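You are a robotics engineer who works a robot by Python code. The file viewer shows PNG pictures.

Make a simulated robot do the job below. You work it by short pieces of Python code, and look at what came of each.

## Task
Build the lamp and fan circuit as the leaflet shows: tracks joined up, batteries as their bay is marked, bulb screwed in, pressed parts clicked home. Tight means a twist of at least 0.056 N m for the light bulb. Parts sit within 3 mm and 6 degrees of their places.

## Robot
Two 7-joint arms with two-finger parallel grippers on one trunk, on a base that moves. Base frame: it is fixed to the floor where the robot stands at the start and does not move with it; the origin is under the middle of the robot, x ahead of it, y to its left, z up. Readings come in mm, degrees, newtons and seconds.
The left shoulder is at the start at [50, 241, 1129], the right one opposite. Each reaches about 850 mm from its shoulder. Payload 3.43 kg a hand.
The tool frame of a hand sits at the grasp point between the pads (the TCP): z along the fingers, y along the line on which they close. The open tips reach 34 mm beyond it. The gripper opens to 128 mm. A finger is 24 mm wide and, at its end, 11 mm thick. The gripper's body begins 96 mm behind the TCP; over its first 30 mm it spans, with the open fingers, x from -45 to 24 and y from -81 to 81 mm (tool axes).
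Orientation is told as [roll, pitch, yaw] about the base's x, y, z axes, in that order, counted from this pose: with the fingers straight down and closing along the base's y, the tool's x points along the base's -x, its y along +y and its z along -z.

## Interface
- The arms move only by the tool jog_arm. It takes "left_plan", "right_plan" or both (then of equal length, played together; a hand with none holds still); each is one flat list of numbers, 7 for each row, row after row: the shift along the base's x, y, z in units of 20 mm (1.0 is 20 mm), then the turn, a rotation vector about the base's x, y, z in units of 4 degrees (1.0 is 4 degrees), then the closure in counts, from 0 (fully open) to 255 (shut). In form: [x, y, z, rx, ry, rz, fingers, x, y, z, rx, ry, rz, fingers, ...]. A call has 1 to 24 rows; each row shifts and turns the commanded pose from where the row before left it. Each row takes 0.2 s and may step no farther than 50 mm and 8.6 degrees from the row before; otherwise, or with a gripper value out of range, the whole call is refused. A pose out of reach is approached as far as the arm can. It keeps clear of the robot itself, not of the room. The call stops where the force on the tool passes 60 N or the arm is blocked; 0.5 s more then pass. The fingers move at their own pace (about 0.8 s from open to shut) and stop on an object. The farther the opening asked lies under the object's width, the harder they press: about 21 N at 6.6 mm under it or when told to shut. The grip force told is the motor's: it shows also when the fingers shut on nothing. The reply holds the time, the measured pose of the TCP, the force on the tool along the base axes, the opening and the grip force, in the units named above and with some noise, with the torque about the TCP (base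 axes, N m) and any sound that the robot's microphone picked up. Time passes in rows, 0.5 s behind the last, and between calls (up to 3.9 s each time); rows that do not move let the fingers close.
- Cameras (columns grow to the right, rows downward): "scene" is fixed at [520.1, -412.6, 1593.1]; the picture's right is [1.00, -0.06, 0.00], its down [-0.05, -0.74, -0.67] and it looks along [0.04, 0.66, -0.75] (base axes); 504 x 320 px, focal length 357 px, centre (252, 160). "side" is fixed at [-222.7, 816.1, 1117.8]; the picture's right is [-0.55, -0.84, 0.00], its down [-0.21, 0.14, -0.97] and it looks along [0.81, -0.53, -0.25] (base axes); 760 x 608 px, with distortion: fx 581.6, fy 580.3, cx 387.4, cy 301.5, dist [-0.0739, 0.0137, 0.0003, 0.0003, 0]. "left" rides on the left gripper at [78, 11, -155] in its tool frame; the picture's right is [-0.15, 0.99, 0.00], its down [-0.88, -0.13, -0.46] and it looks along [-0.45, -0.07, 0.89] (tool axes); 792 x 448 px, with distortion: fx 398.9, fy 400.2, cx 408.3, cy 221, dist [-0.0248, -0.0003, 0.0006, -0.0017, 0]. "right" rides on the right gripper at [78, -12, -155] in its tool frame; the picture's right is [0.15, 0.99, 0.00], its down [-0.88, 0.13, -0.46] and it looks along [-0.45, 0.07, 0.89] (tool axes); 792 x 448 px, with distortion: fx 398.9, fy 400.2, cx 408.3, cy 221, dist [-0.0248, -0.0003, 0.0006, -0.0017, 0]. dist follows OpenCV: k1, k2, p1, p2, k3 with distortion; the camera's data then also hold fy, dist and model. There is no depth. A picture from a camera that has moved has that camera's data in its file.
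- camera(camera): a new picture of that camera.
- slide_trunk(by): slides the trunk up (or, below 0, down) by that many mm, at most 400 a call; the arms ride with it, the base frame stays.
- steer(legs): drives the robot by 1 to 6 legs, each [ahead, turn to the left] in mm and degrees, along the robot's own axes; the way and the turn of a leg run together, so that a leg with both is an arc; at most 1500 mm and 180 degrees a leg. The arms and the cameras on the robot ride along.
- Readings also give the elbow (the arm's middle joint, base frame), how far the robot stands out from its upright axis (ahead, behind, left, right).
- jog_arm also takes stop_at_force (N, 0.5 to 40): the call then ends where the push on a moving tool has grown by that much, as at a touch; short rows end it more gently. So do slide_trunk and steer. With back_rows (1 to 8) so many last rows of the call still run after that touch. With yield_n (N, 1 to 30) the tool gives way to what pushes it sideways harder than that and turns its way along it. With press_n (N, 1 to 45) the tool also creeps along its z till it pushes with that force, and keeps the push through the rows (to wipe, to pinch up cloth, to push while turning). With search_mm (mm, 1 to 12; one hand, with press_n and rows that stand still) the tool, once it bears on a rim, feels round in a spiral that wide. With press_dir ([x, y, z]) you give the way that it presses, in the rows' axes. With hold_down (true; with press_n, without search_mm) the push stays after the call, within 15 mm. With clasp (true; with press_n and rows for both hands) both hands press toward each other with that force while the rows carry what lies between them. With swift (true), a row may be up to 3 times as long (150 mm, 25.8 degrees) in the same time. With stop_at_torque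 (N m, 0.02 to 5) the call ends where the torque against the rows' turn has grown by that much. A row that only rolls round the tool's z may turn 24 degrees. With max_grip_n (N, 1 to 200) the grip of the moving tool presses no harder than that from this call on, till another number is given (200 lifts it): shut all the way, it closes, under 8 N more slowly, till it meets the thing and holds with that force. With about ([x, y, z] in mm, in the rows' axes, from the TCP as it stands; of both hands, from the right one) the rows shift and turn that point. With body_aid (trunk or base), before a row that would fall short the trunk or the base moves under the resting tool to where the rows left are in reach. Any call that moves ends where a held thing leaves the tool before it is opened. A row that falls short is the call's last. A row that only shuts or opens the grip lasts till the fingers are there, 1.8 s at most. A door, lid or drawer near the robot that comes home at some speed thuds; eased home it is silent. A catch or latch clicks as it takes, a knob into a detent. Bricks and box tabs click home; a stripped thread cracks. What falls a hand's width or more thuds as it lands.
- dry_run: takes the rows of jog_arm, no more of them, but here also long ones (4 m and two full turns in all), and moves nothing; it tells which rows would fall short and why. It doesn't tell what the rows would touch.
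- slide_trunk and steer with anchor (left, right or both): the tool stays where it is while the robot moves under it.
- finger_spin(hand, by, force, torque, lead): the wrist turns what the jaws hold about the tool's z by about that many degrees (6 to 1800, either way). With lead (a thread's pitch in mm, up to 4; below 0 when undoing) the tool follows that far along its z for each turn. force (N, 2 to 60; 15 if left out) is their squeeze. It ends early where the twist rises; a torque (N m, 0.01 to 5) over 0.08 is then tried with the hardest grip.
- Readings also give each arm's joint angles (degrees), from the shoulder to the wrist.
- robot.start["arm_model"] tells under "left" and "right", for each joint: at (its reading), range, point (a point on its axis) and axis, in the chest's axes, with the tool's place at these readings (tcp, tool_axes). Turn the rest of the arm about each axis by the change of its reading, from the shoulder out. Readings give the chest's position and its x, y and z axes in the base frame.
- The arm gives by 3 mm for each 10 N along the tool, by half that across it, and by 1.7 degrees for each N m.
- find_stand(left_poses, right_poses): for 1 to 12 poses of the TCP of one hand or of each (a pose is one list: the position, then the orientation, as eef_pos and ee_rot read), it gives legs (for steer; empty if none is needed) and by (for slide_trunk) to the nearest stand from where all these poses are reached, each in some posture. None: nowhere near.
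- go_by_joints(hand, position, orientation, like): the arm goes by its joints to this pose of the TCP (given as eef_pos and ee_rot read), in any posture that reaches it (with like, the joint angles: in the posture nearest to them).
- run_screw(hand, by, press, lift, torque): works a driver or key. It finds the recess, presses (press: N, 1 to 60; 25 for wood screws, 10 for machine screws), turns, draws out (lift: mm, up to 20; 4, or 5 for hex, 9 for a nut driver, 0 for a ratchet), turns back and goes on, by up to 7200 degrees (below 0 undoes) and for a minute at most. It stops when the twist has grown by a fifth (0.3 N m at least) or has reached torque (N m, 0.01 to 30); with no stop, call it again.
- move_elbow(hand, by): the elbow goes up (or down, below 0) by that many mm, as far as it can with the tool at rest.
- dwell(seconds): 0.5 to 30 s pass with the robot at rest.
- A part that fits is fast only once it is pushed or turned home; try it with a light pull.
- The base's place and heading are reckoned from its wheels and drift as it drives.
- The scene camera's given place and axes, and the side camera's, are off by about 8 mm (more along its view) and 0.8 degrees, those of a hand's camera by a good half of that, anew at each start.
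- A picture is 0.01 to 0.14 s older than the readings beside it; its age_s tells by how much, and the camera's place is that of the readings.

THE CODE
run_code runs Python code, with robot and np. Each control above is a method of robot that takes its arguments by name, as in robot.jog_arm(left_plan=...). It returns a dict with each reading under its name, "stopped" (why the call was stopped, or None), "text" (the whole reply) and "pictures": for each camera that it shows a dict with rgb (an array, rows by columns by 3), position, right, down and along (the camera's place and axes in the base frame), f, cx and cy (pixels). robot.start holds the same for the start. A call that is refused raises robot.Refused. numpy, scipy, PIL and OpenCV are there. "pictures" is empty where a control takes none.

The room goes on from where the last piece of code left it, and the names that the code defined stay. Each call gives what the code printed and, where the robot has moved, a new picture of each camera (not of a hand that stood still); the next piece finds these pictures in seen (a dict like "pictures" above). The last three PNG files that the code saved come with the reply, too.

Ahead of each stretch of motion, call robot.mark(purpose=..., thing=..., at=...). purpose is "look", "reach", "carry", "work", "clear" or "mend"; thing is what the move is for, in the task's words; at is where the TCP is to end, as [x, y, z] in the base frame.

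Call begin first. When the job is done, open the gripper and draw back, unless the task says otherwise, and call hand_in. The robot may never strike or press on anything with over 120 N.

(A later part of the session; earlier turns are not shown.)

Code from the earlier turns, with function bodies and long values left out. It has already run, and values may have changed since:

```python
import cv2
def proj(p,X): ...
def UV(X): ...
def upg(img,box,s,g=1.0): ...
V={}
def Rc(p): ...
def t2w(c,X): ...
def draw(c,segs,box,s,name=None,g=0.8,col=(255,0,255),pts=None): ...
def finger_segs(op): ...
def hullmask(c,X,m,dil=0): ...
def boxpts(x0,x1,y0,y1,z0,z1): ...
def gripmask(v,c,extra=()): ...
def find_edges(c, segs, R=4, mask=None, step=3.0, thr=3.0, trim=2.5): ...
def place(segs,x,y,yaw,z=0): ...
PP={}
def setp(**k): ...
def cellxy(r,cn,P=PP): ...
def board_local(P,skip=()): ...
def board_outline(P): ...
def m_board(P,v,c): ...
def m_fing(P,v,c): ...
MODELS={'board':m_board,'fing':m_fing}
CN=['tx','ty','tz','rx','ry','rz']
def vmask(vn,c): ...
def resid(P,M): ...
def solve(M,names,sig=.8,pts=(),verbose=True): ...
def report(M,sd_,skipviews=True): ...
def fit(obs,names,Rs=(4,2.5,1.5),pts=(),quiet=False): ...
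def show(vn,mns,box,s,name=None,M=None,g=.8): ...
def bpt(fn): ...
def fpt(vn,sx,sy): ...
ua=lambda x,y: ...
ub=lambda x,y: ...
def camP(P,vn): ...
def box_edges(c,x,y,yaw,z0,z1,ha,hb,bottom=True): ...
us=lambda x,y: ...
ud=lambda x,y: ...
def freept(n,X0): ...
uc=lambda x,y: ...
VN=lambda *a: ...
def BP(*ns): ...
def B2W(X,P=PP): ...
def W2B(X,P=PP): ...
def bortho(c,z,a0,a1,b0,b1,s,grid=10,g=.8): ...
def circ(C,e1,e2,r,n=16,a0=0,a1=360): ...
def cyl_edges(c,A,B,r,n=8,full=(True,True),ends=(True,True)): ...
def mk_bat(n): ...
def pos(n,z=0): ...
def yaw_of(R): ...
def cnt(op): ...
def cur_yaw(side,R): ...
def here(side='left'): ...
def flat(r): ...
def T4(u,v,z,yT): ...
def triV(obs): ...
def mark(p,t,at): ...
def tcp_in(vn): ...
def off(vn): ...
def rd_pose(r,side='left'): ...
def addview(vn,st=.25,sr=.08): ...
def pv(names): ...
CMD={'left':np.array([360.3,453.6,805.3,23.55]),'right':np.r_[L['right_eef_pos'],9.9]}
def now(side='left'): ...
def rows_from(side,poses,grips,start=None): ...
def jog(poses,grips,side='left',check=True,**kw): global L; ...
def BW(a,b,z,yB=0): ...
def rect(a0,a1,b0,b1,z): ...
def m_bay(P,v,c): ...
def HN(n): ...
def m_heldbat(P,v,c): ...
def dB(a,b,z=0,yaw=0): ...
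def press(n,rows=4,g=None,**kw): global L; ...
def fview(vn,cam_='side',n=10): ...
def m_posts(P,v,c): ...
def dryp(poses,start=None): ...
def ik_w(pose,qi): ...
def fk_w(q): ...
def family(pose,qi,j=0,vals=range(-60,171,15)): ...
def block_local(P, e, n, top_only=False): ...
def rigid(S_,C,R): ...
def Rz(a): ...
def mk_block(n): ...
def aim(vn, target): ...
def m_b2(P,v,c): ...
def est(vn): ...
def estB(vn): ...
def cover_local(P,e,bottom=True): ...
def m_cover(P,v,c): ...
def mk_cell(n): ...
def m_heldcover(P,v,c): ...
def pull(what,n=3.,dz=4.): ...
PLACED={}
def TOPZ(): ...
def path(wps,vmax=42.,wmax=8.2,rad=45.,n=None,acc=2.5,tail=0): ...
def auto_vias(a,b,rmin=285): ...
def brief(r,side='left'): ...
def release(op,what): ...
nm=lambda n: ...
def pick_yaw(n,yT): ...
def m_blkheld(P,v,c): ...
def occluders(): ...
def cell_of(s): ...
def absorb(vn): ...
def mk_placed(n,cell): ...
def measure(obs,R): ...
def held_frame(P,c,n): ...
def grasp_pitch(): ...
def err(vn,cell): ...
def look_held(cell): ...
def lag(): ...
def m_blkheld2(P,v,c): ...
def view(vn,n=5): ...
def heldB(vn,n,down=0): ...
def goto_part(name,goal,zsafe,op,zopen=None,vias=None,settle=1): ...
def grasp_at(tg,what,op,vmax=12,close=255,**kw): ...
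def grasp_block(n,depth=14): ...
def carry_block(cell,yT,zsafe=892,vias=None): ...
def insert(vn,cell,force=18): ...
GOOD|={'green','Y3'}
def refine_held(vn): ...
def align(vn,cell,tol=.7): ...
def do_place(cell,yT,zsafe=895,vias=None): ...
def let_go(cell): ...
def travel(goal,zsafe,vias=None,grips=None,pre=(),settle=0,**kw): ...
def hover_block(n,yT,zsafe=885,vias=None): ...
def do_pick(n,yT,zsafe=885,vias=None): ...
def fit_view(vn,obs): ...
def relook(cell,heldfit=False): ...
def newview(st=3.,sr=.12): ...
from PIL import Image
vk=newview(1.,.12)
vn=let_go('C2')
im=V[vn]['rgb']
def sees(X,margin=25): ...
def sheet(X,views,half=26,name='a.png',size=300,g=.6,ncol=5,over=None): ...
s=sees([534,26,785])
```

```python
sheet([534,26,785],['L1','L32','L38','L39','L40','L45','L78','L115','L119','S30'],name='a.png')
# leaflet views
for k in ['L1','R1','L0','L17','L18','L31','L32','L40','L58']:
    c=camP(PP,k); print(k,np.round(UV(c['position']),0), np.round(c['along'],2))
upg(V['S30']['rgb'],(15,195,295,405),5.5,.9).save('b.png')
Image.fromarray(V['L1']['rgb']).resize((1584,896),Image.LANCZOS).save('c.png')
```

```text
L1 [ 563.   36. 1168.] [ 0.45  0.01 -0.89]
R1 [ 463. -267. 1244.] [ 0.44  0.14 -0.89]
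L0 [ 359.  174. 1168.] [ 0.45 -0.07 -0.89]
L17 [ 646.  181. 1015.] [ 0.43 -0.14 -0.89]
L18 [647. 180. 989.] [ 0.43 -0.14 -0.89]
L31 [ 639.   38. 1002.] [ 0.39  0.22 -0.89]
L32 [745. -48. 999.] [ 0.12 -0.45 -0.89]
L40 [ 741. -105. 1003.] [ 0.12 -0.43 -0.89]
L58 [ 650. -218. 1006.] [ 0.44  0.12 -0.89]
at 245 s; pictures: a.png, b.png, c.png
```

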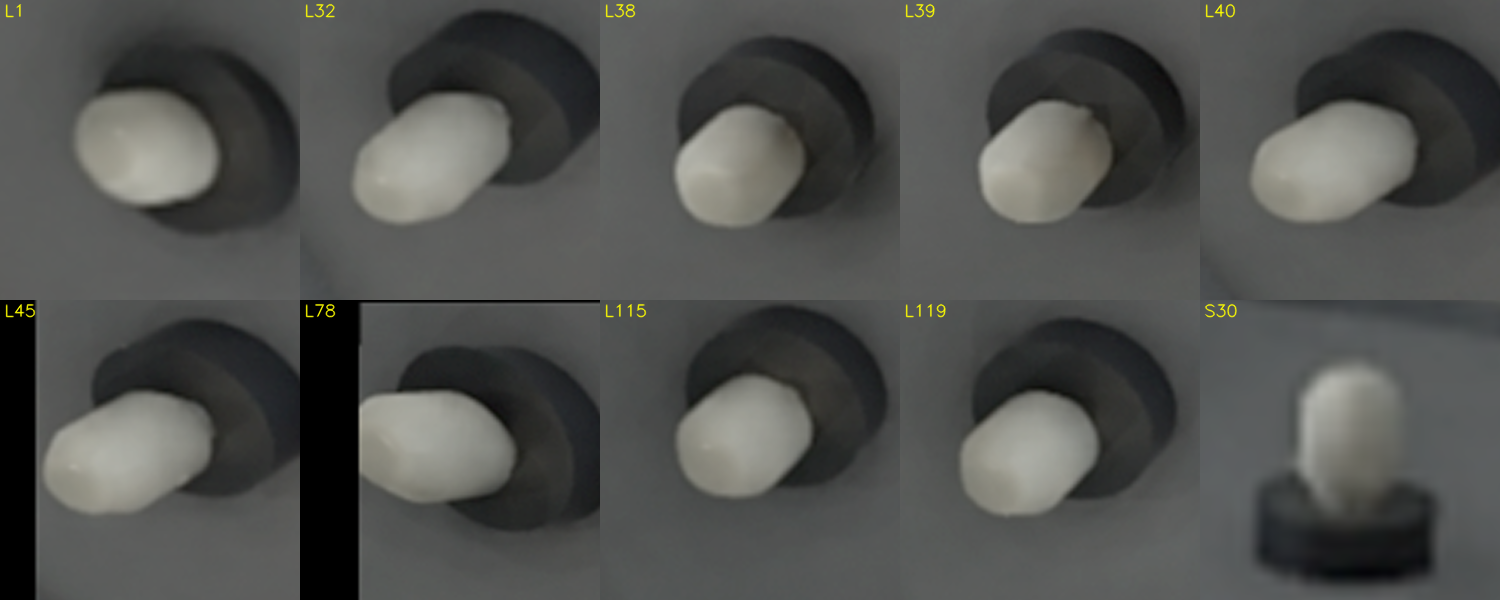

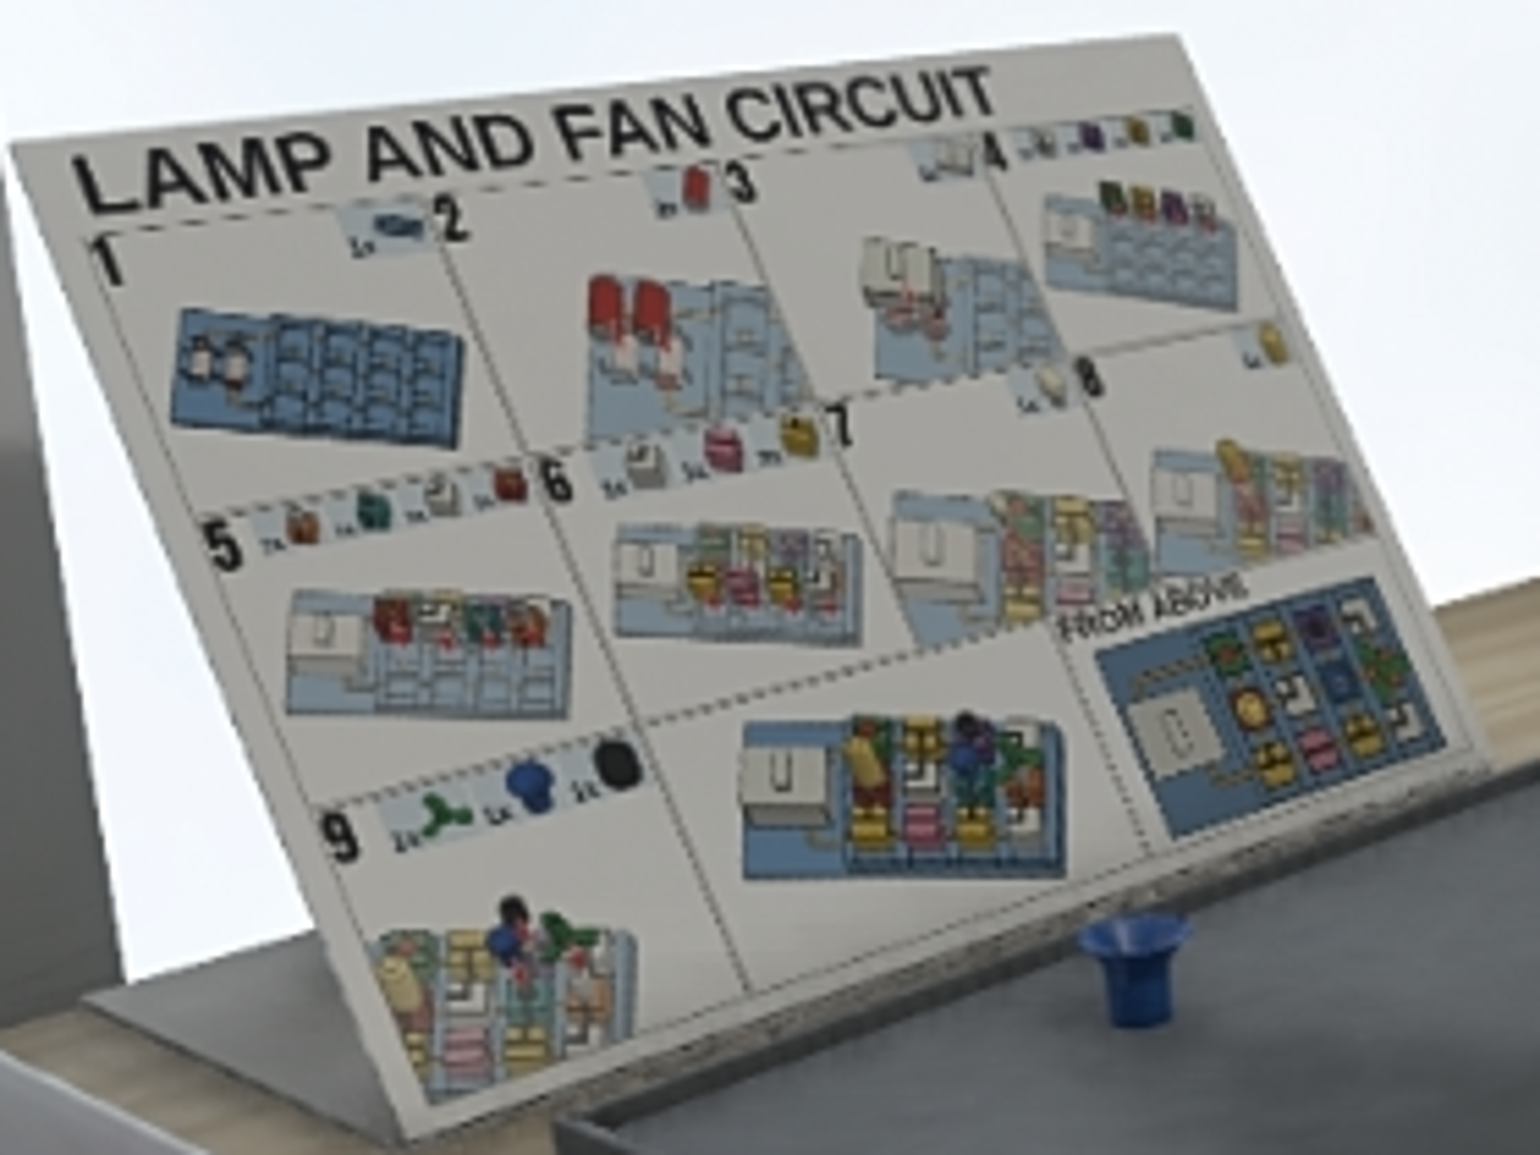

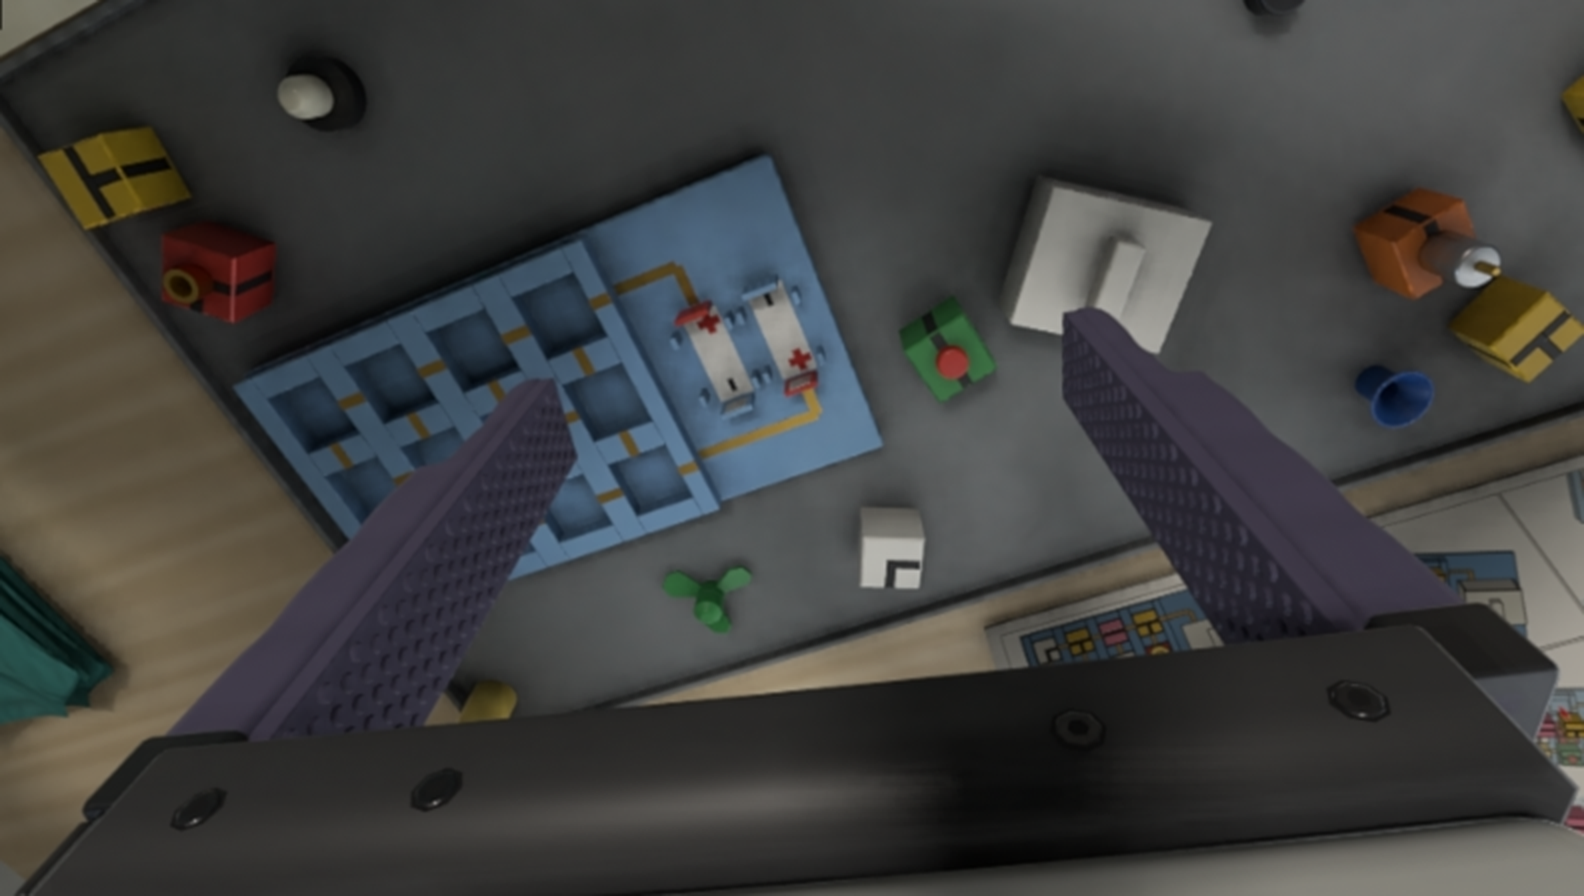

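```python
def rev_sil(c,C,ax,prof,n=4,skip=(),rings=()):
    C=np.array(C,float); ax=np.array(ax,float); prof=np.array(prof,float)
    e=c['position']-C; h=e@ax; e=e-h*ax; d=np.linalg.norm(e); e1=e/d; e2=np.cross(ax,e1)
    th=[0. if h>prof[0,1] else np.pi]; S_=[]
    def pt(r,z,t): t=np.atleast_1d(t); return C+z*ax+r*(np.cos(t)[:,None]*e1+np.sin(t)[:,None]*e2)
    for i in range(len(prof)-1):
        (r0,z0),(r1,z1)=prof[i],prof[i+1]; nr,nz=z1-z0,r0-r1
        q=(nr*r0-nz*(h-z0))/(max(nr,1e-6)*d); t=np.arccos(np.clip(q,-1,1)); th.append(t)
        for s in(-1,1):
            A=pt(r0,z0,s*t)[0]; B=pt(r1,z1,s*t)[0]
            if abs(q)>=1 or ('e',i) in skip: B=A+1e-4
            S_.append(np.array([[A,B]]))
    th.append(np.pi if h>prof[-1,1] else 0.)
    for i,(r,z) in enumerate(prof):
        for s in(-1,1):
            t=s*np.linspace(th[i],th[i+1],n+1); k=2/(1+np.cos((t[1]-t[0])/2)); X=pt(r*k,z,t); a=np.stack([X[:-1],X[1:]+1e-5],1)
            if ('v',i) in skip: a[:,1]=a[:,0]+1e-4
            S_.append(a)
    for r,z in rings: S_.append(circ(C+z*ax,e1,e2,r,16))
    return np.vstack(S_)
def over_models(mns):
    def f(k,c):
        out=[]
        for m in mns:
            for A,B in MODELS[m](PP,V[k],c):
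                if np.linalg.norm(A-B)>.01: out.append(proj(c,np.array([A,B])))
        return out
    return f
FL=765.3
def tilt_ax(P,n): 
    a=np.array([np.tan(np.radians(P.get(n+'_tx',0))),np.tan(np.radians(P.get(n+'_ty',0))),1]); return a/np.linalg.norm(a)
def bulb_prof(P): return [(P['bu_r0'],P['bu_z0']),(P['bu_R'],P['bu_z1']),(P['bu_R'],P['bu_z2']),(P['bu_r3'],P['bu_z3']),(P['bu_rt'],0)]
def vid(v): return next(k for k in V if V[k] is v)
def m_bulb(P,v,c):
    k=vid(v); return rev_sil(c,[P['bu_x']+P.get('o'+k+'x',0),P['bu_y']+P.get('o'+k+'y',0),P['bu_z']],tilt_ax(P,'bu'),bulb_prof(P))
m_bulb.trim=.1; MODELS['bulb']=m_bulb
setp(bu_x=(534,4),bu_y=(26,4),bu_z=(803,3),bu_r0=(5,1),bu_z0=(-24,3),bu_R=(9,1),bu_z1=(-17,3),bu_z2=(-7,3),bu_r3=(7.5,1),bu_z3=(-2.5,1.5),bu_rt=(4.5,1),bu_tx=(0,2),bu_ty=(0,2))
vs=['L1','L32','L38','L39','L40','L45','L115','L119','S30']
for k in vs: setp(**{'o'+k+'x':(0,1.5 if k not in('L119','L115') else .5),'o'+k+'y':(0,1.5 if k not in('L119','L115') else .5)})
obs=[(k,'bulb') for k in vs]; offs=['o'+k+s for k in vs for s in 'xy']
M=fit(obs,['bu_x','bu_y','bu_z']+offs,Rs=(6,5,4,3),quiet=True)
M=fit(obs,[k for k in PP if k.startswith('bu_')]+offs,Rs=(3,2,1.5,1.5))
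sheet([534,26,785],vs,name='a.png',over=over_models(['bulb']))
```

```text
bu_x=532.22(0.44) bu_y=26.38(0.50) bu_z=799.28(0.73) bu_r0=4.31(0.52) bu_z0=-24.06(0.79) bu_R=8.59(0.06) bu_z1=-17.94(0.60) bu_z2=-6.18(0.60) bu_r3=6.38(0.40) bu_z3=-2.01(0.70) bu_rt=4.41(0.68) bu_tx=-0.08(0.73) bu_ty=0.04(0.69) oL1x=1.12(0.48) oL1y=0.74(0.38) oL32x=0.83(0.39) oL32y=-0.03(0.45) oL38x=-0.40(0.35) oL38y=0.28(0.69) oL39x=0.85(0.35) oL39y=-0.96(0.72) oL40x=1.26(0.41) oL40y=-1.52(0.37) oL45x=0.61(0.43) oL45y=0.21(0.37) oL115x=-0.24(0.34) oL115y=0.32(0.37) oL119x=-0.32(0.32) oL119y=-0.25(0.34) oS30x=0.55(1.17) oS30y=0.75(1.05)
L1/bulb:n30,m0.09 L32/bulb:n57,m0.09 L38/bulb:n32,m0.10 L39/bulb:n36,m0.08 L40/bulb:n59,m0.11 L45/bulb:n54,m0.09 L115/bulb:n18,m0.55 L119/bulb:n44,m0.10 S30/bulb:n12,m0.11
at 245 s; pictures: a.png
```

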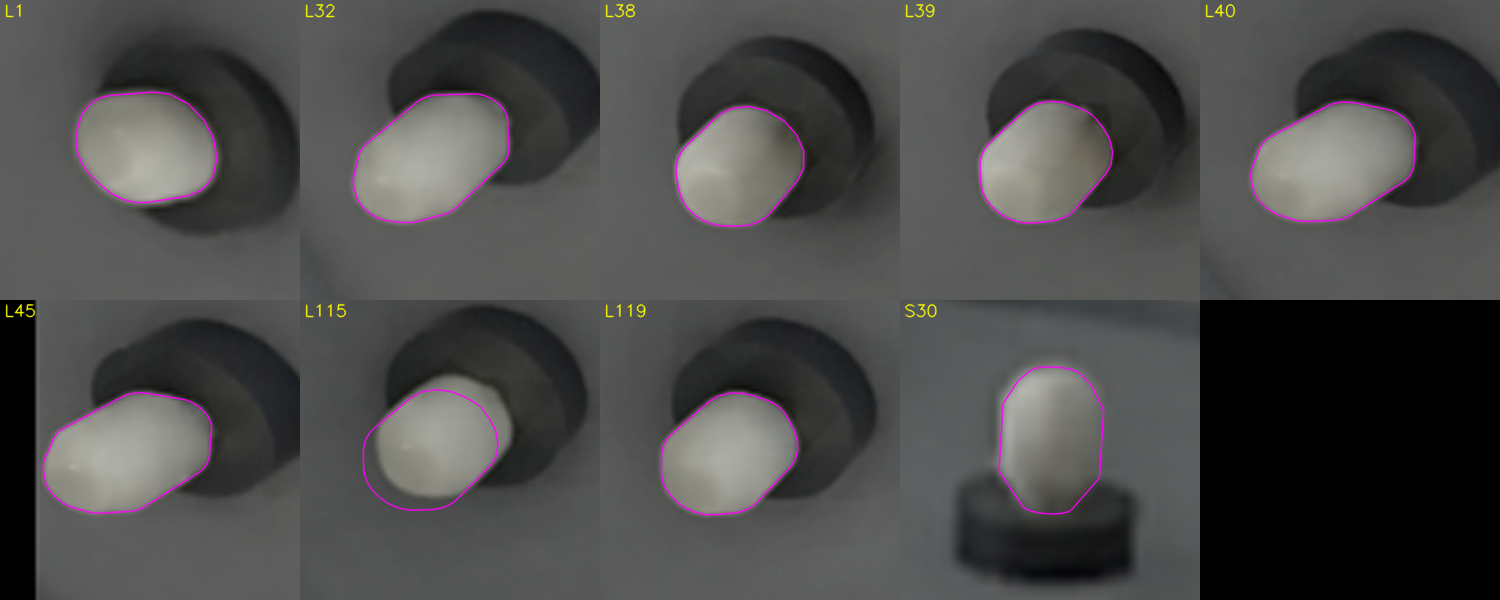

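```python
vs=['L1','L32','L38','L39','L40','L45','L119','S30']
def m_hold(P,v,c):
    k=vid(v); return rev_sil(c,[P['ho_x']+P.get('o'+k+'x',0),P['ho_y']+P.get('o'+k+'y',0),P['ho_z']],[0,0,1],[(P['ho_R'],0),(P['ho_R'],P['ho_h'])],n=6)
m_hold.trim=.1; MODELS['holder']=m_hold
setp(ho_x=(532.3,2),ho_y=(26.3,2),ho_z=(765.3,.5),ho_R=(15.5,2),ho_h=(10,2))
obs=[(k,m) for k in vs for m in('bulb','holder')]; offs=['o'+k+s for k in vs for s in 'xy']
M=fit(obs,[k for k in PP if k.startswith('bu_') or k.startswith('ho_')]+offs,Rs=(3,2,1.5,1.5))
sheet([532,26,780],vs,name='a.png',over=over_models(['bulb','holder']),ncol=4)
for n,z in(('red',30),('purple',30),('teal',28),('orange',50)):
    X=B2W([PP['p_'+n+'_x'],PP['p_'+n+'_y'],z])[0]
    print(n,[(k,int(d)) for k,u,d,m in sees(X) if m==0 and k[0]=='L' and int(k[1:])>60])
print({k:np.round([PP[k+s] for s in CN],1).tolist() for k in V if k[0]=='L' and int(k[1:])>60})
```

```text
bu_x=532.43(0.42) bu_y=26.26(0.44) bu_z=799.31(0.61) bu_r0=4.22(0.52) bu_z0=-24.06(0.78) bu_R=8.58(0.05) bu_z1=-17.92(0.58) bu_z2=-6.12(0.59) bu_r3=6.36(0.42) bu_z3=-1.97(0.72) bu_rt=4.50(0.66) bu_tx=-0.09(0.75) bu_ty=0.03(0.70) ho_x=532.42(0.40) ho_y=26.19(0.43) ho_z=765.34(0.36) ho_R=15.83(0.07) ho_h=11.09(0.24) oL1x=0.91(0.42) oL1y=0.85(0.40) oL32x=0.68(0.41) oL32y=0.18(0.42) oL38x=-0.62(0.39) oL38y=0.38(0.51) oL39x=0.60(0.39) oL39y=-0.84(0.52) oL40x=1.14(0.41) oL40y=-1.33(0.39) oL45x=0.51(0.42) oL45y=0.41(0.39) oL119x=-0.45(0.37) oL119y=-0.04(0.37) oS30x=0.63(0.97) oS30y=0.72(0.86)
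L1/bulb:n30,m0.11 L1/holder:n25,m0.15 L32/bulb:n55,m0.09 L32/holder:n34,m0.09 L38/bulb:n32,m0.12 L38/holder:n34,m0.12 L39/bulb:n36,m0.08 L39/holder:n42,m0.09 L40/bulb:n59,m0.10 L40/holder:n38,m0.11 L45/bulb:n54,m0.08 L45/holder:n36,m0.07 L119/bulb:n44,m0.10 L119/holder:n43,m0.22 S30/bulb:n12,m0.12 S30/holder:n26,m0.20
red [('L61', 192), ('L62', 191), ('L65', 201), ('L66', 201), ('L67', 199), ('L68', 185), ('L69', 184), ('L72', 231), ('L73', 232), ('L74', 219), ('L75', 218), ('L84', 203), ('L85', 204), ('L86', 188), ('L87', 187), ('L90', 226), ('L91', 224), ('L92', 223), ('L93', 212), ('L94', 212), ('L97', 241), ('L98', 242), ('L99', 236), ('L100', 237), ('L101', 237), ('L102', 228), ('L103', 227), ('L106', 260), ('L107', 262), ('L108', 255), ('L109', 260), ('L110', 249), ('L111', 248), ('L115', 190), ('L116', 192), ('L117', 188), ('L118', 175), ('L119', 175)]
purple [('L61', 187), ('L62', 187), ('L65', 205), ('L66', 205), ('L67', 203), ('L68', 190), ('L69', 189), ('L72', 187), ('L73', 188), ('L74', 172), ('L75', 171), ('L78', 189), ('L79', 188), ('L80', 174), ('L81', 173), ('L115', 242), ('L116', 243), ('L117', 240), ('L118', 230), ('L119', 231)]
teal [('L61', 173), ('L62', 173), ('L63', 259), ('L65', 220), ('L66', 220), ('L67', 218), ('L68', 206), ('L69', 205), ('L72', 203), ('L73', 205), ('L74', 189), ('L75', 188), ('L78', 188), ('L79', 187), ('L80', 172), ('L81', 171), ('L84', 212), ('L85', 213), ('L86', 197), ('L90', 254), ('L91', 252), ('L92', 252), ('L93', 243), ('L94', 243), ('L97', 227), ('L98', 229), ('L99', 222), ('L100', 222), ('L101', 222), ('L102', 213), ('L103', 212)]
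orange [('L61', 164), ('L62', 164), ('L65', 227), ('L66', 227), ('L67', 225), ('L72', 186), ('L73', 188), ('L74', 173), ('L75', 172), ('L78', 183), ('L79', 182), ('L80', 167), ('L81', 167), ('L84', 215), ('L85', 215), ('L86', 202), ('L87', 201), ('L90', 266), ('L91', 264), ('L92', 264), ('L106', 207), ('L107', 209), ('L108', 201), ('L109', 206), ('L110', 193), ('L111', 191)]
{'L61': [-0.5, -1.8, 1.9, 0.1, -0.0, 0.1], 'L62': [-0.6, -1.6, 1.7, 0.0, 0.0, 0.1], 'L63': [0.0, 0.0, -2.3, 0.0, 0.0, 0.0], 'L64': [0.0, 0.0, 0.0, 0.0, 0.0, 0.0], 'L65': [0.0, 0.0, 0.0, 0.0, 0.0, 0.0], 'L66': [0.8, 1.2, -0.2, 0.2, 0.1, 0.1], 'L67': [0.4, 1.0, -0.3, 0.2, 0.1, 0.1], 'L68': [-0.0, 0.8, 1.5, 0.1, 0.0, 0.1], 'L69': [-0.1, 0.9, 0.2, 0.1, 0.0, 0.1], 'L70': [0.0, 0.0, -0.7, 0.0, 0.0, 0.0], 'L71': [0.0, 0.0, 0.0, 0.0, 0.0, 0.0], 'L72': [0.0, 0.0, 0.0, 0.0, 0.0, 0.0], 'L73': [0.3, 0.4, 1.1, 0.1, -0.1, 0.2], 'L74': [0.8, 0.1, 1.7, 0.0, -0.2, 0.2], 'L75': [0.3, 0.1, 0.7, -0.0, -0.1, 0.1], 'L76': [0.0, 0.0, 0.7, 0.0, 0.0, 0.0], 'L77': [0.0, 0.0, 0.0, 0.0, 0.0, 0.0], 'L78': [0.0, 0.0, 0.0, 0.0, 0.0, 0.0], 'L79': [-1.0, 0.3, -1.4, 0.0, 0.1, 0.1], 'L80': [-0.0, -0.3, 0.3, -0.0, 0.1, 0.1], 'L81': [-1.2, 0.5, -0.7, -0.0, 0.2, -0.2], 'L82': [0.0, 0.0, -0.3, 0.0, 0.0, 0.0], 'L83': [0.0, 0.0, 0.0, 0.0, 0.0, 0.0], 'L84': [0.0, 0.0, 0.0, 0.0, 0.0, 0.0], 'L85': [0.1, -0.4, 1.0, 0.0, 0.0, -0.3], 'L86': [-0.7, -0.9, 1.0, 0.0, -0.0, -0.2], 'L87': [-0.1, -0.1, 0.1, 0.0, 0.0, -0.2], 'L88': [0.0, 0.0, 0.8, 0.0, 0.0, 0.0], 'L89': [0.0, 0.0, 0.0, 0.0, 0.0, 0.0], 'L90': [0.0, 0.0, 0.0, 0.0, 0.0, 0.0], 'L91': [1.3, -0.7, -1.2, -0.0, 0.1, -0.1], 'L92': [0.7, -0.3, -0.4, -0.0, 0.1, -0.1], 'L93': [-0.1, 0.1, 1.4, 0.1, 0.1, -0.1], 'L94': [-2.2, 1.6, 0.1, 0.0, 0.1, -0.2], 'L95': [0.0, 0.0, 0.0, 0.0, 0.0, 0.0], 'L96': [0.0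, 0.0, 0.0, 0.0, 0.0, 0.0], 'L97': [0.0, 0.0, 0.0, 0.0, 0.0, 0.0], 'L98': [-2.1, 0.8, 1.8, 0.0, 0.0, -0.2], 'L99': [-0.2, 1.8, -0.8, 0.2, 0.1, -0.0], 'L100': [-0.0, 1.6, -1.4, 0.2, 0.1, 0.0], 'L101': [-1.0, 0.3, 1.5, 0.0, -0.0, -0.3], 'L102': [-1.4, -0.3, 0.5, 0.1, -0.1, -0.4], 'L103': [-0.1, 0.9, 0.2, 0.1, 0.1, -0.2], 'L104': [0.0, 0.0, 0.5, 0.0, 0.0, 0.0], 'L105': [0.0, 0.0, 0.0, 0.0, 0.0, 0.0], 'L106': [0.0, 0.0, 0.0, 0.0, 0.0, 0.0], 'L107': [-3.3, -0.4, 0.4, -0.0, 0.0, -0.2], 'L108': [1.8, 1.9, -0.2, 0.1, -0.0, -0.3], 'L109': [-2.7, -0.4, 0.2, 0.0, -0.1, -0.3], 'L110': [-1.4, -0.3, 2.2, 0.0, -0.1, -0.2], 'L111': [-0.3, 0.2, 0.5, 0.2, 0.2, 0.7], 'L112': [0.0, 0.0, -0.8, 0.0, 0.0, 0.0], 'L113': [0.0, 0.0, 0.0, 0.0, 0.0, 0.0], 'L114': [0.0, 0.0, 0.0, 0.0, 0.0, 0.0], 'L115': [0.0, 0.0, 0.0, 0.0, 0.0, 0.0], 'L116': [-0.8, -2.1, 2.0, 0.1, 0.2, -0.1], 'L117': [-0.8, -0.8, 1.6, 0.1, 0.3, -0.1], 'L118': [-1.4, -0.6, 2.1, 0.1, 0.2, -0.1], 'L119': [-2.7, -0.3, 1.8, -0.2, -0.0, -0.0]}
at 245 s; pictures: a.png
```

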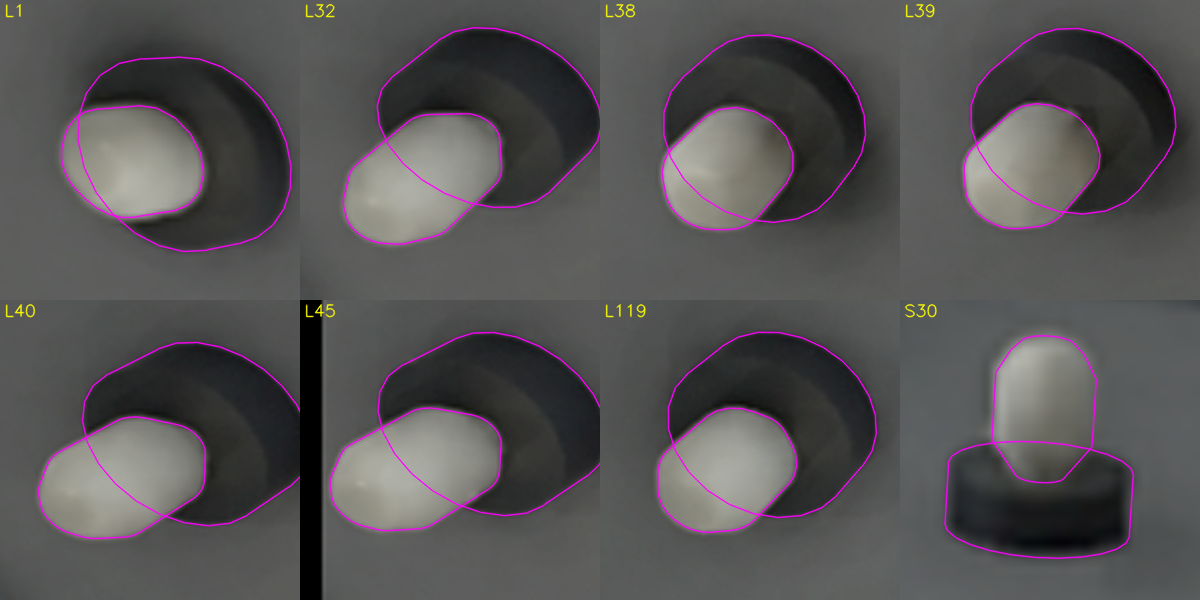

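```python
def ftop(n,dz=0,P=None):
    P=P or PP; return B2W([P['p_'+n+'_x'],P['p_'+n+'_y'],22.2+dz],P)[0]
sheet(ftop('red',5),['L62','L69','L75','L87','L94','L103','L110','L116','L118','L119'],half=20,name='a.png',g=.7)
sheet(ftop('purple',6),['L62','L69','L75','L81','L119'],half=20,name='b.png',g=.6)
sheet(ftop('teal',5),['L62','L69','L75','L81','L103'],half=20,name='c.png',g=.5)
sheet(ftop('orange',25),['L62','L75','L81','L87','L110'],half=24,name='d.png',g=.7)
Image.fromarray(np.vstack([np.array(Image.open(f)) for f in('b.png','c.png','d.png')])).save('b.png')
```

```text
at 245 s; pictures: c.png, d.png, b.png
```

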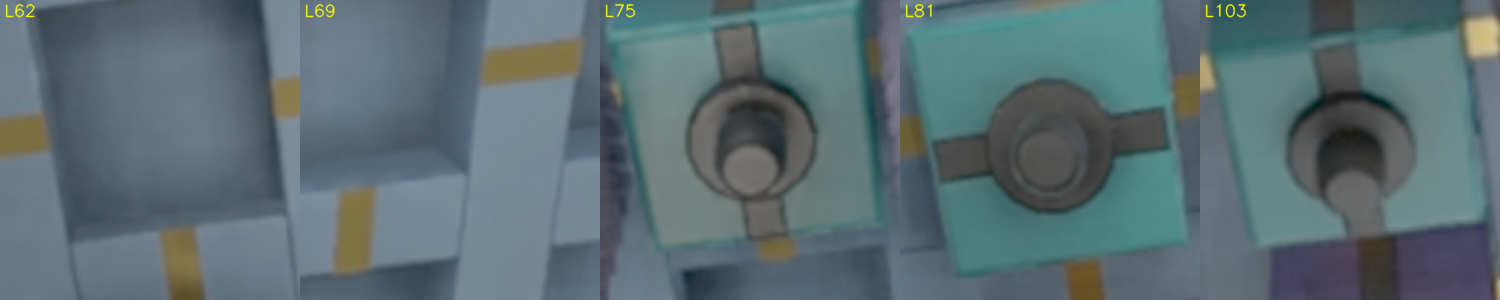

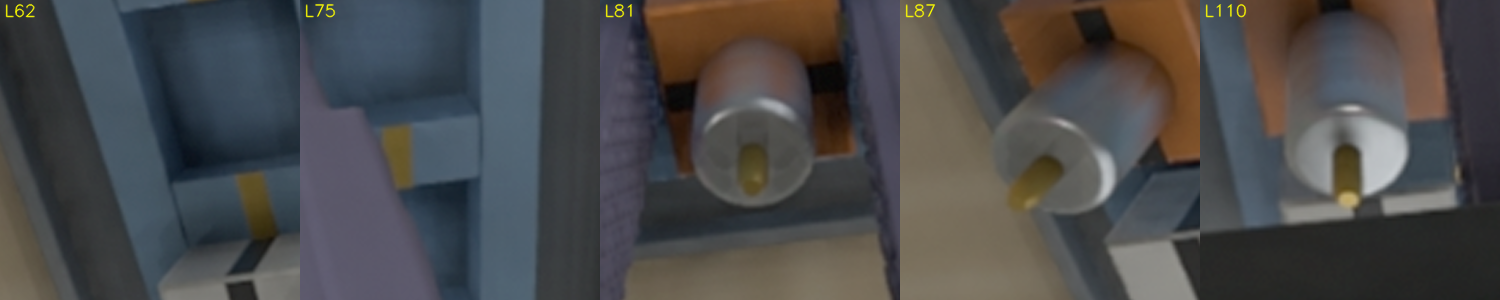

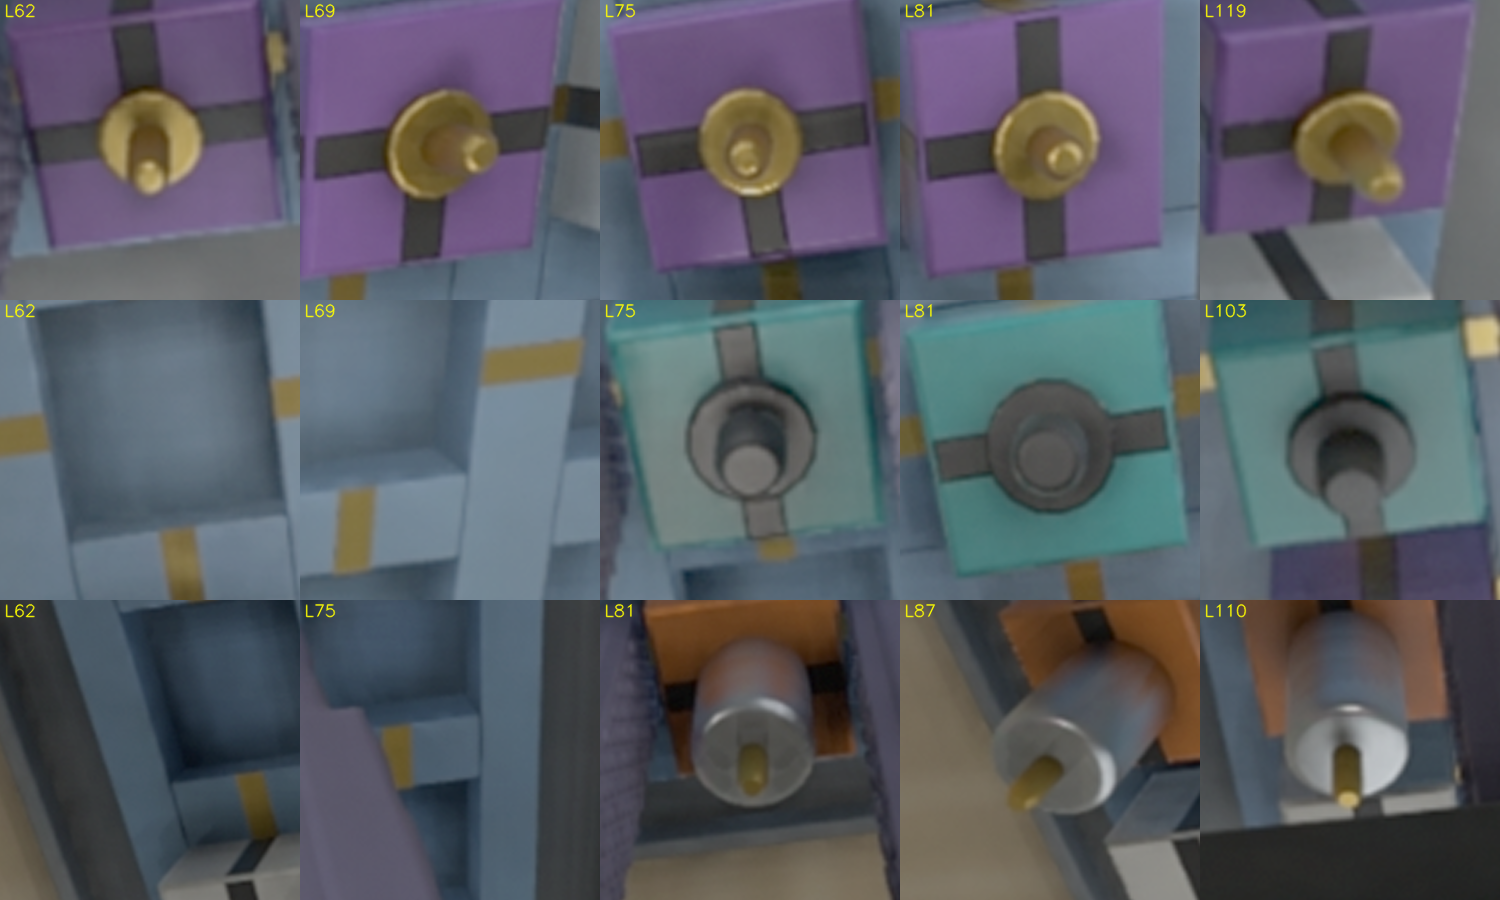

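```python
EZ=np.array([0,0,1.]); EX=np.array([1.,0,0]); EY=np.array([0,1.,0])
def fo(P,v,n):
    k=vid(v); return ftop(n,0,P)+[P.get('f'+n+k+'x',0),P.get('f'+n+k+'y',0),0]
def m_sock(P,v,c):
    C=fo(P,v,'red')+EZ*P['so_h']; return np.vstack([circ(C,EX,EY,P['so_R'],24),circ(C,EX,EY,P['so_r'],16)])
def m_ppin(P,v,c):
    C=fo(P,v,'purple'); return np.vstack([rev_sil(c,C,EZ,[(P['pp_R'],0),(P['pp_R'],P['pp_h0'])],n=8),rev_sil(c,C,EZ,[(P['pp_r'],P['pp_h0']),(P['pp_r'],P['pp_h']-1.5),(P['pp_r']-.8,P['pp_h'])],n=3,skip=[('v',0)])])
def m_tpeg(P,v,c):
    C=fo(P,v,'teal'); return np.vstack([rev_sil(c,C,EZ,[(P['tp_R'],0),(P['tp_R'],P['tp_h0'])],n=8),rev_sil(c,C,EZ,[(P['tp_r'],P['tp_h0']),(P['tp_r'],P['tp_h']-1.5)],n=4,skip=[('v',1)]),circ(C+EZ*P['tp_h'],EX,EY,P['tp_rt'],12)])
def m_motor(P,v,c):
    C=fo(P,v,'orange'); return np.vstack([rev_sil(c,C,EZ,[(P['mo_R'],0),(P['mo_R'],P['mo_h0'])],n=8),rev_sil(c,C,EZ,[(P['mo_r'],P['mo_h0']),(P['mo_r'],P['mo_h']-1.5),(P['mo_r']-.7,P['mo_h'])],n=3)])
for k,m in dict(sock=m_sock,ppin=m_ppin,tpeg=m_tpeg,motor=m_motor).items(): m.trim=.1; MODELS[k]=m
setp(so_h=(9,2),so_R=(8,1),so_r=(5,1),pp_R=(7,1),pp_h0=(3,1),pp_r=(2.9,.5),pp_h=(14,2),tp_R=(8.7,1),tp_h0=(3,1),tp_r=(4.6,.5),tp_h=(13,2),tp_rt=(3.7,.5),mo_R=(9,1),mo_h0=(26,2),mo_r=(2.1,.5),mo_h=(37,2))
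OCC0={k:V[k].get('occ',[]) for k in V}
def fitfeat(n,mn,pre,vs,half=16,z=5,name='a.png',g=.6):
    offs=[]
    for k in vs:
        V[k]['occ']=[]
        for s in 'xy': setp(**{'f'+n+k+s:(0,.4)}); offs.append('f'+n+k+s)
    M=fit([(k,mn) for k in vs],[k for k in PP if k.startswith(pre)]+offs,Rs=(3,2,1.5,1.3))
    sheet(ftop(n,z),vs,half=half,name=name,g=g,over=over_models([mn]))
    return np.array(Image.open(name))
ims=[fitfeat('red','sock','so_',['L69','L75','L87','L103','L119']),fitfeat('purple','ppin','pp_',['L62','L69','L75','L81','L119'],z=7),fitfeat('teal','tpeg','tp_',['L75','L81','L103','L87','L94'],g=.45),fitfeat('orange','motor','mo_',['L81','L87','L110','L86','L111'],half=24,z=24)]
Image.fromarray(np.vstack(ims)).save('a.png')
```

```text
so_h=10.55(0.28) so_R=8.12(0.05) so_r=5.18(0.05) fredL69x=-0.62(0.16) fredL69y=-0.22(0.09) fredL75x=-0.68(0.22) fredL75y=0.17(0.15) fredL87x=-0.43(0.21) fredL87y=-0.42(0.24) fredL103x=-0.30(0.22) fredL103y=-0.50(0.27) fredL119x=0.12(0.11) fredL119y=-0.00(0.07)
L69/sock:n40,m0.11 L75/sock:n40,m0.10 L87/sock:n14,m0.47 L103/sock:n25,m0.55 L119/sock:n40,m0.07
pp_R=6.62(0.06) pp_h0=3.82(0.33) pp_r=2.96(0.08) pp_h=13.87(0.29) fpurpleL62x=0.03(0.15) fpurpleL62y=0.16(0.11) fpurpleL69x=0.24(0.08) fpurpleL69y=0.09(0.13) fpurpleL75x=0.17(0.09) fpurpleL75y=0.21(0.08) fpurpleL81x=0.39(0.11) fpurpleL81y=0.01(0.09) fpurpleL119x=1.01(0.18) fpurpleL119y=-0.22(0.14)
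L62/ppin:n43,m0.38 L69/ppin:n46,m0.28 L75/ppin:n42,m0.22 L81/ppin:n40,m0.35 L119/ppin:n50,m0.37
tp_R=8.89(0.06) tp_h0=3.09(0.29) tp_r=4.84(0.10) tp_h=10.84(0.28) tp_rt=3.49(0.08) ftealL75x=-0.05(0.12) ftealL75y=-0.16(0.08) ftealL81x=-0.02(0.08) ftealL81y=-0.23(0.09) ftealL103x=0.02(0.19) ftealL103y=-0.02(0.15) ftealL87x=0.01(0.24) ftealL87y=0.01(0.19) ftealL94x=0.21(0.20) ftealL94y=-0.09(0.13)
L75/tpeg:n54,m0.13 L81/tpeg:n51,m0.24 L103/tpeg:n33,m0.53 L87/tpeg:n15,m0.71 L94/tpeg:n44,m0.29
mo_R=9.88(0.05) mo_h0=25.35(0.21) mo_r=2.23(0.07) mo_h=36.06(0.21) forangeL81x=0.52(0.07) forangeL81y=-0.25(0.11) forangeL87x=0.15(0.18) forangeL87y=-0.21(0.13) forangeL110x=0.38(0.17) forangeL110y=-0.25(0.10) forangeL86x=0.29(0.14) forangeL86y=-0.19(0.09) forangeL111x=-0.37(0.21) forangeL111y=-0.09(0.10)
L81/motor:n72,m0.28 L87/motor:n43,m0.81 L110/motor:n51,m0.35 L86/motor:n79,m0.22 L111/motor:n48,m0.39
at 245 s; pictures: a.png
```

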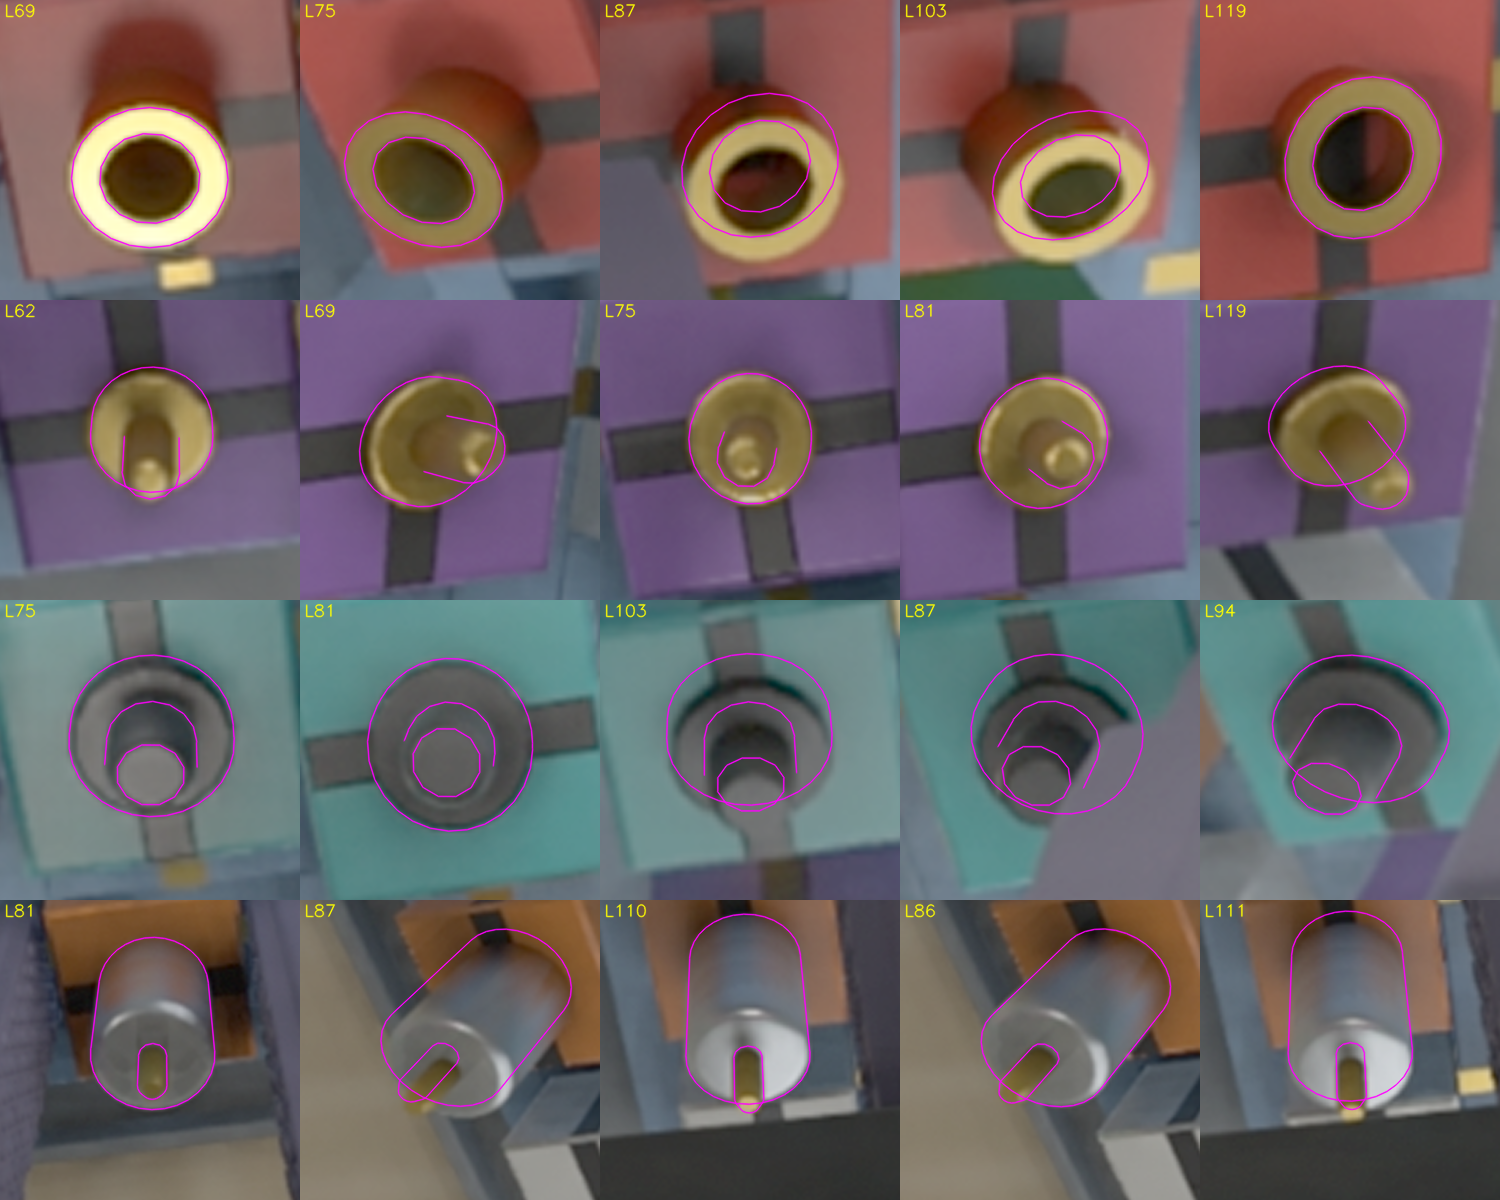

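```python
for k in V:
    if k in OCC0 and OCC0[k]: V[k]['occ']=OCC0[k]
def boardobs(vn): return [(vn,'board')]+[(vn,'p_'+k) for k in PLACED.values() if k in GOOD]
def fit_view2(vn,obs,rng=2.):
    # multi-start in x, y, z about the reading
    best=None; d0=(here()-CMD['left'])[:3]*.6
    for d in [(0,0,0),(rng,0,0),(-rng,0,0),(0,rng,0),(0,-rng,0),(0,0,rng),(0,0,-rng),(2*rng,0,0),(-2*rng,0,0)]:
        for k in VN(vn): PP[k]=0.
        PP[vn+'tx'],PP[vn+'ty'],PP[vn+'tz']=d0+V[vn]['tp'][1]@np.array(d)
        M=fit(obs,VN(vn),Rs=(4,2,1.3),quiet=True); rs=np.concatenate(resid(PP,M)); s=np.exp(-(rs/.35)**2).sum()
        if best is None or s>best[0]: best=(s,{k:PP[k] for k in VN(vn)},rs)
    PP.update(best[1]); rs=best[2]
    print('  view',vn,np.round([PP[k] for k in VN(vn)],2),'n',len(rs),'med',np.median(abs(rs)).round(2)); return rs
def intool(vn,X):
    p,R=camP(PP,vn)['tool']; return R.T@(np.array(X)-p)
goal=np.array([PP['bu_x'],PP['bu_y'],841,23.3-90-.2])
goto_part('light bulb',goal,(866,862),32,zopen=858,vias=[],settle=3)
vn=newview(); V[vn]['occ']=occluders()
fit_view2(vn,boardobs(vn))
setp(**{'o'+vn+'x':(0,3),'o'+vn+'y':(0,3)})
M=fit([(vn,'bulb'),(vn,'holder')],['o'+vn+'x','o'+vn+'y'],Rs=(6,3,1.5))
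X=[PP['bu_x']+PP['o'+vn+'x'],PP['bu_y']+PP['o'+vn+'y'],PP['bu_z']]; print(vn,intool(vn,X))
show(vn,['bulb','holder','fing'],(320,80,480,240),6,'a.png',M,.7); show(vn,['board'],(0,0,792,448),2,'b.png',None,.7);
```

```text
t=246.9 uv=[ 498.5 -187.2] z=839.5 yT=-90.1 rp=[0.2, -0.3] F=[-0.3, 0.9, 0.2] M=[0.01, 0.01, -0.02] op=32.0 gf=0.1 q=[72, 26, -88, 137, 75, -98, 33]    read-cmd [-0.53 -1.06 -1.5   0.1 ]
  view L120 [-1.82 -0.66  1.42 -0.09  0.11  0.11] n 422 med 0.27
oL120x=-0.90(0.12) oL120y=-0.25(0.12)
L120/bulb:n26,m0.29 L120/holder:n28,m0.39
L120 [ 0.26  0.96 43.11]
at 247 s; pictures: scene, left, side, a.png, b.png
```

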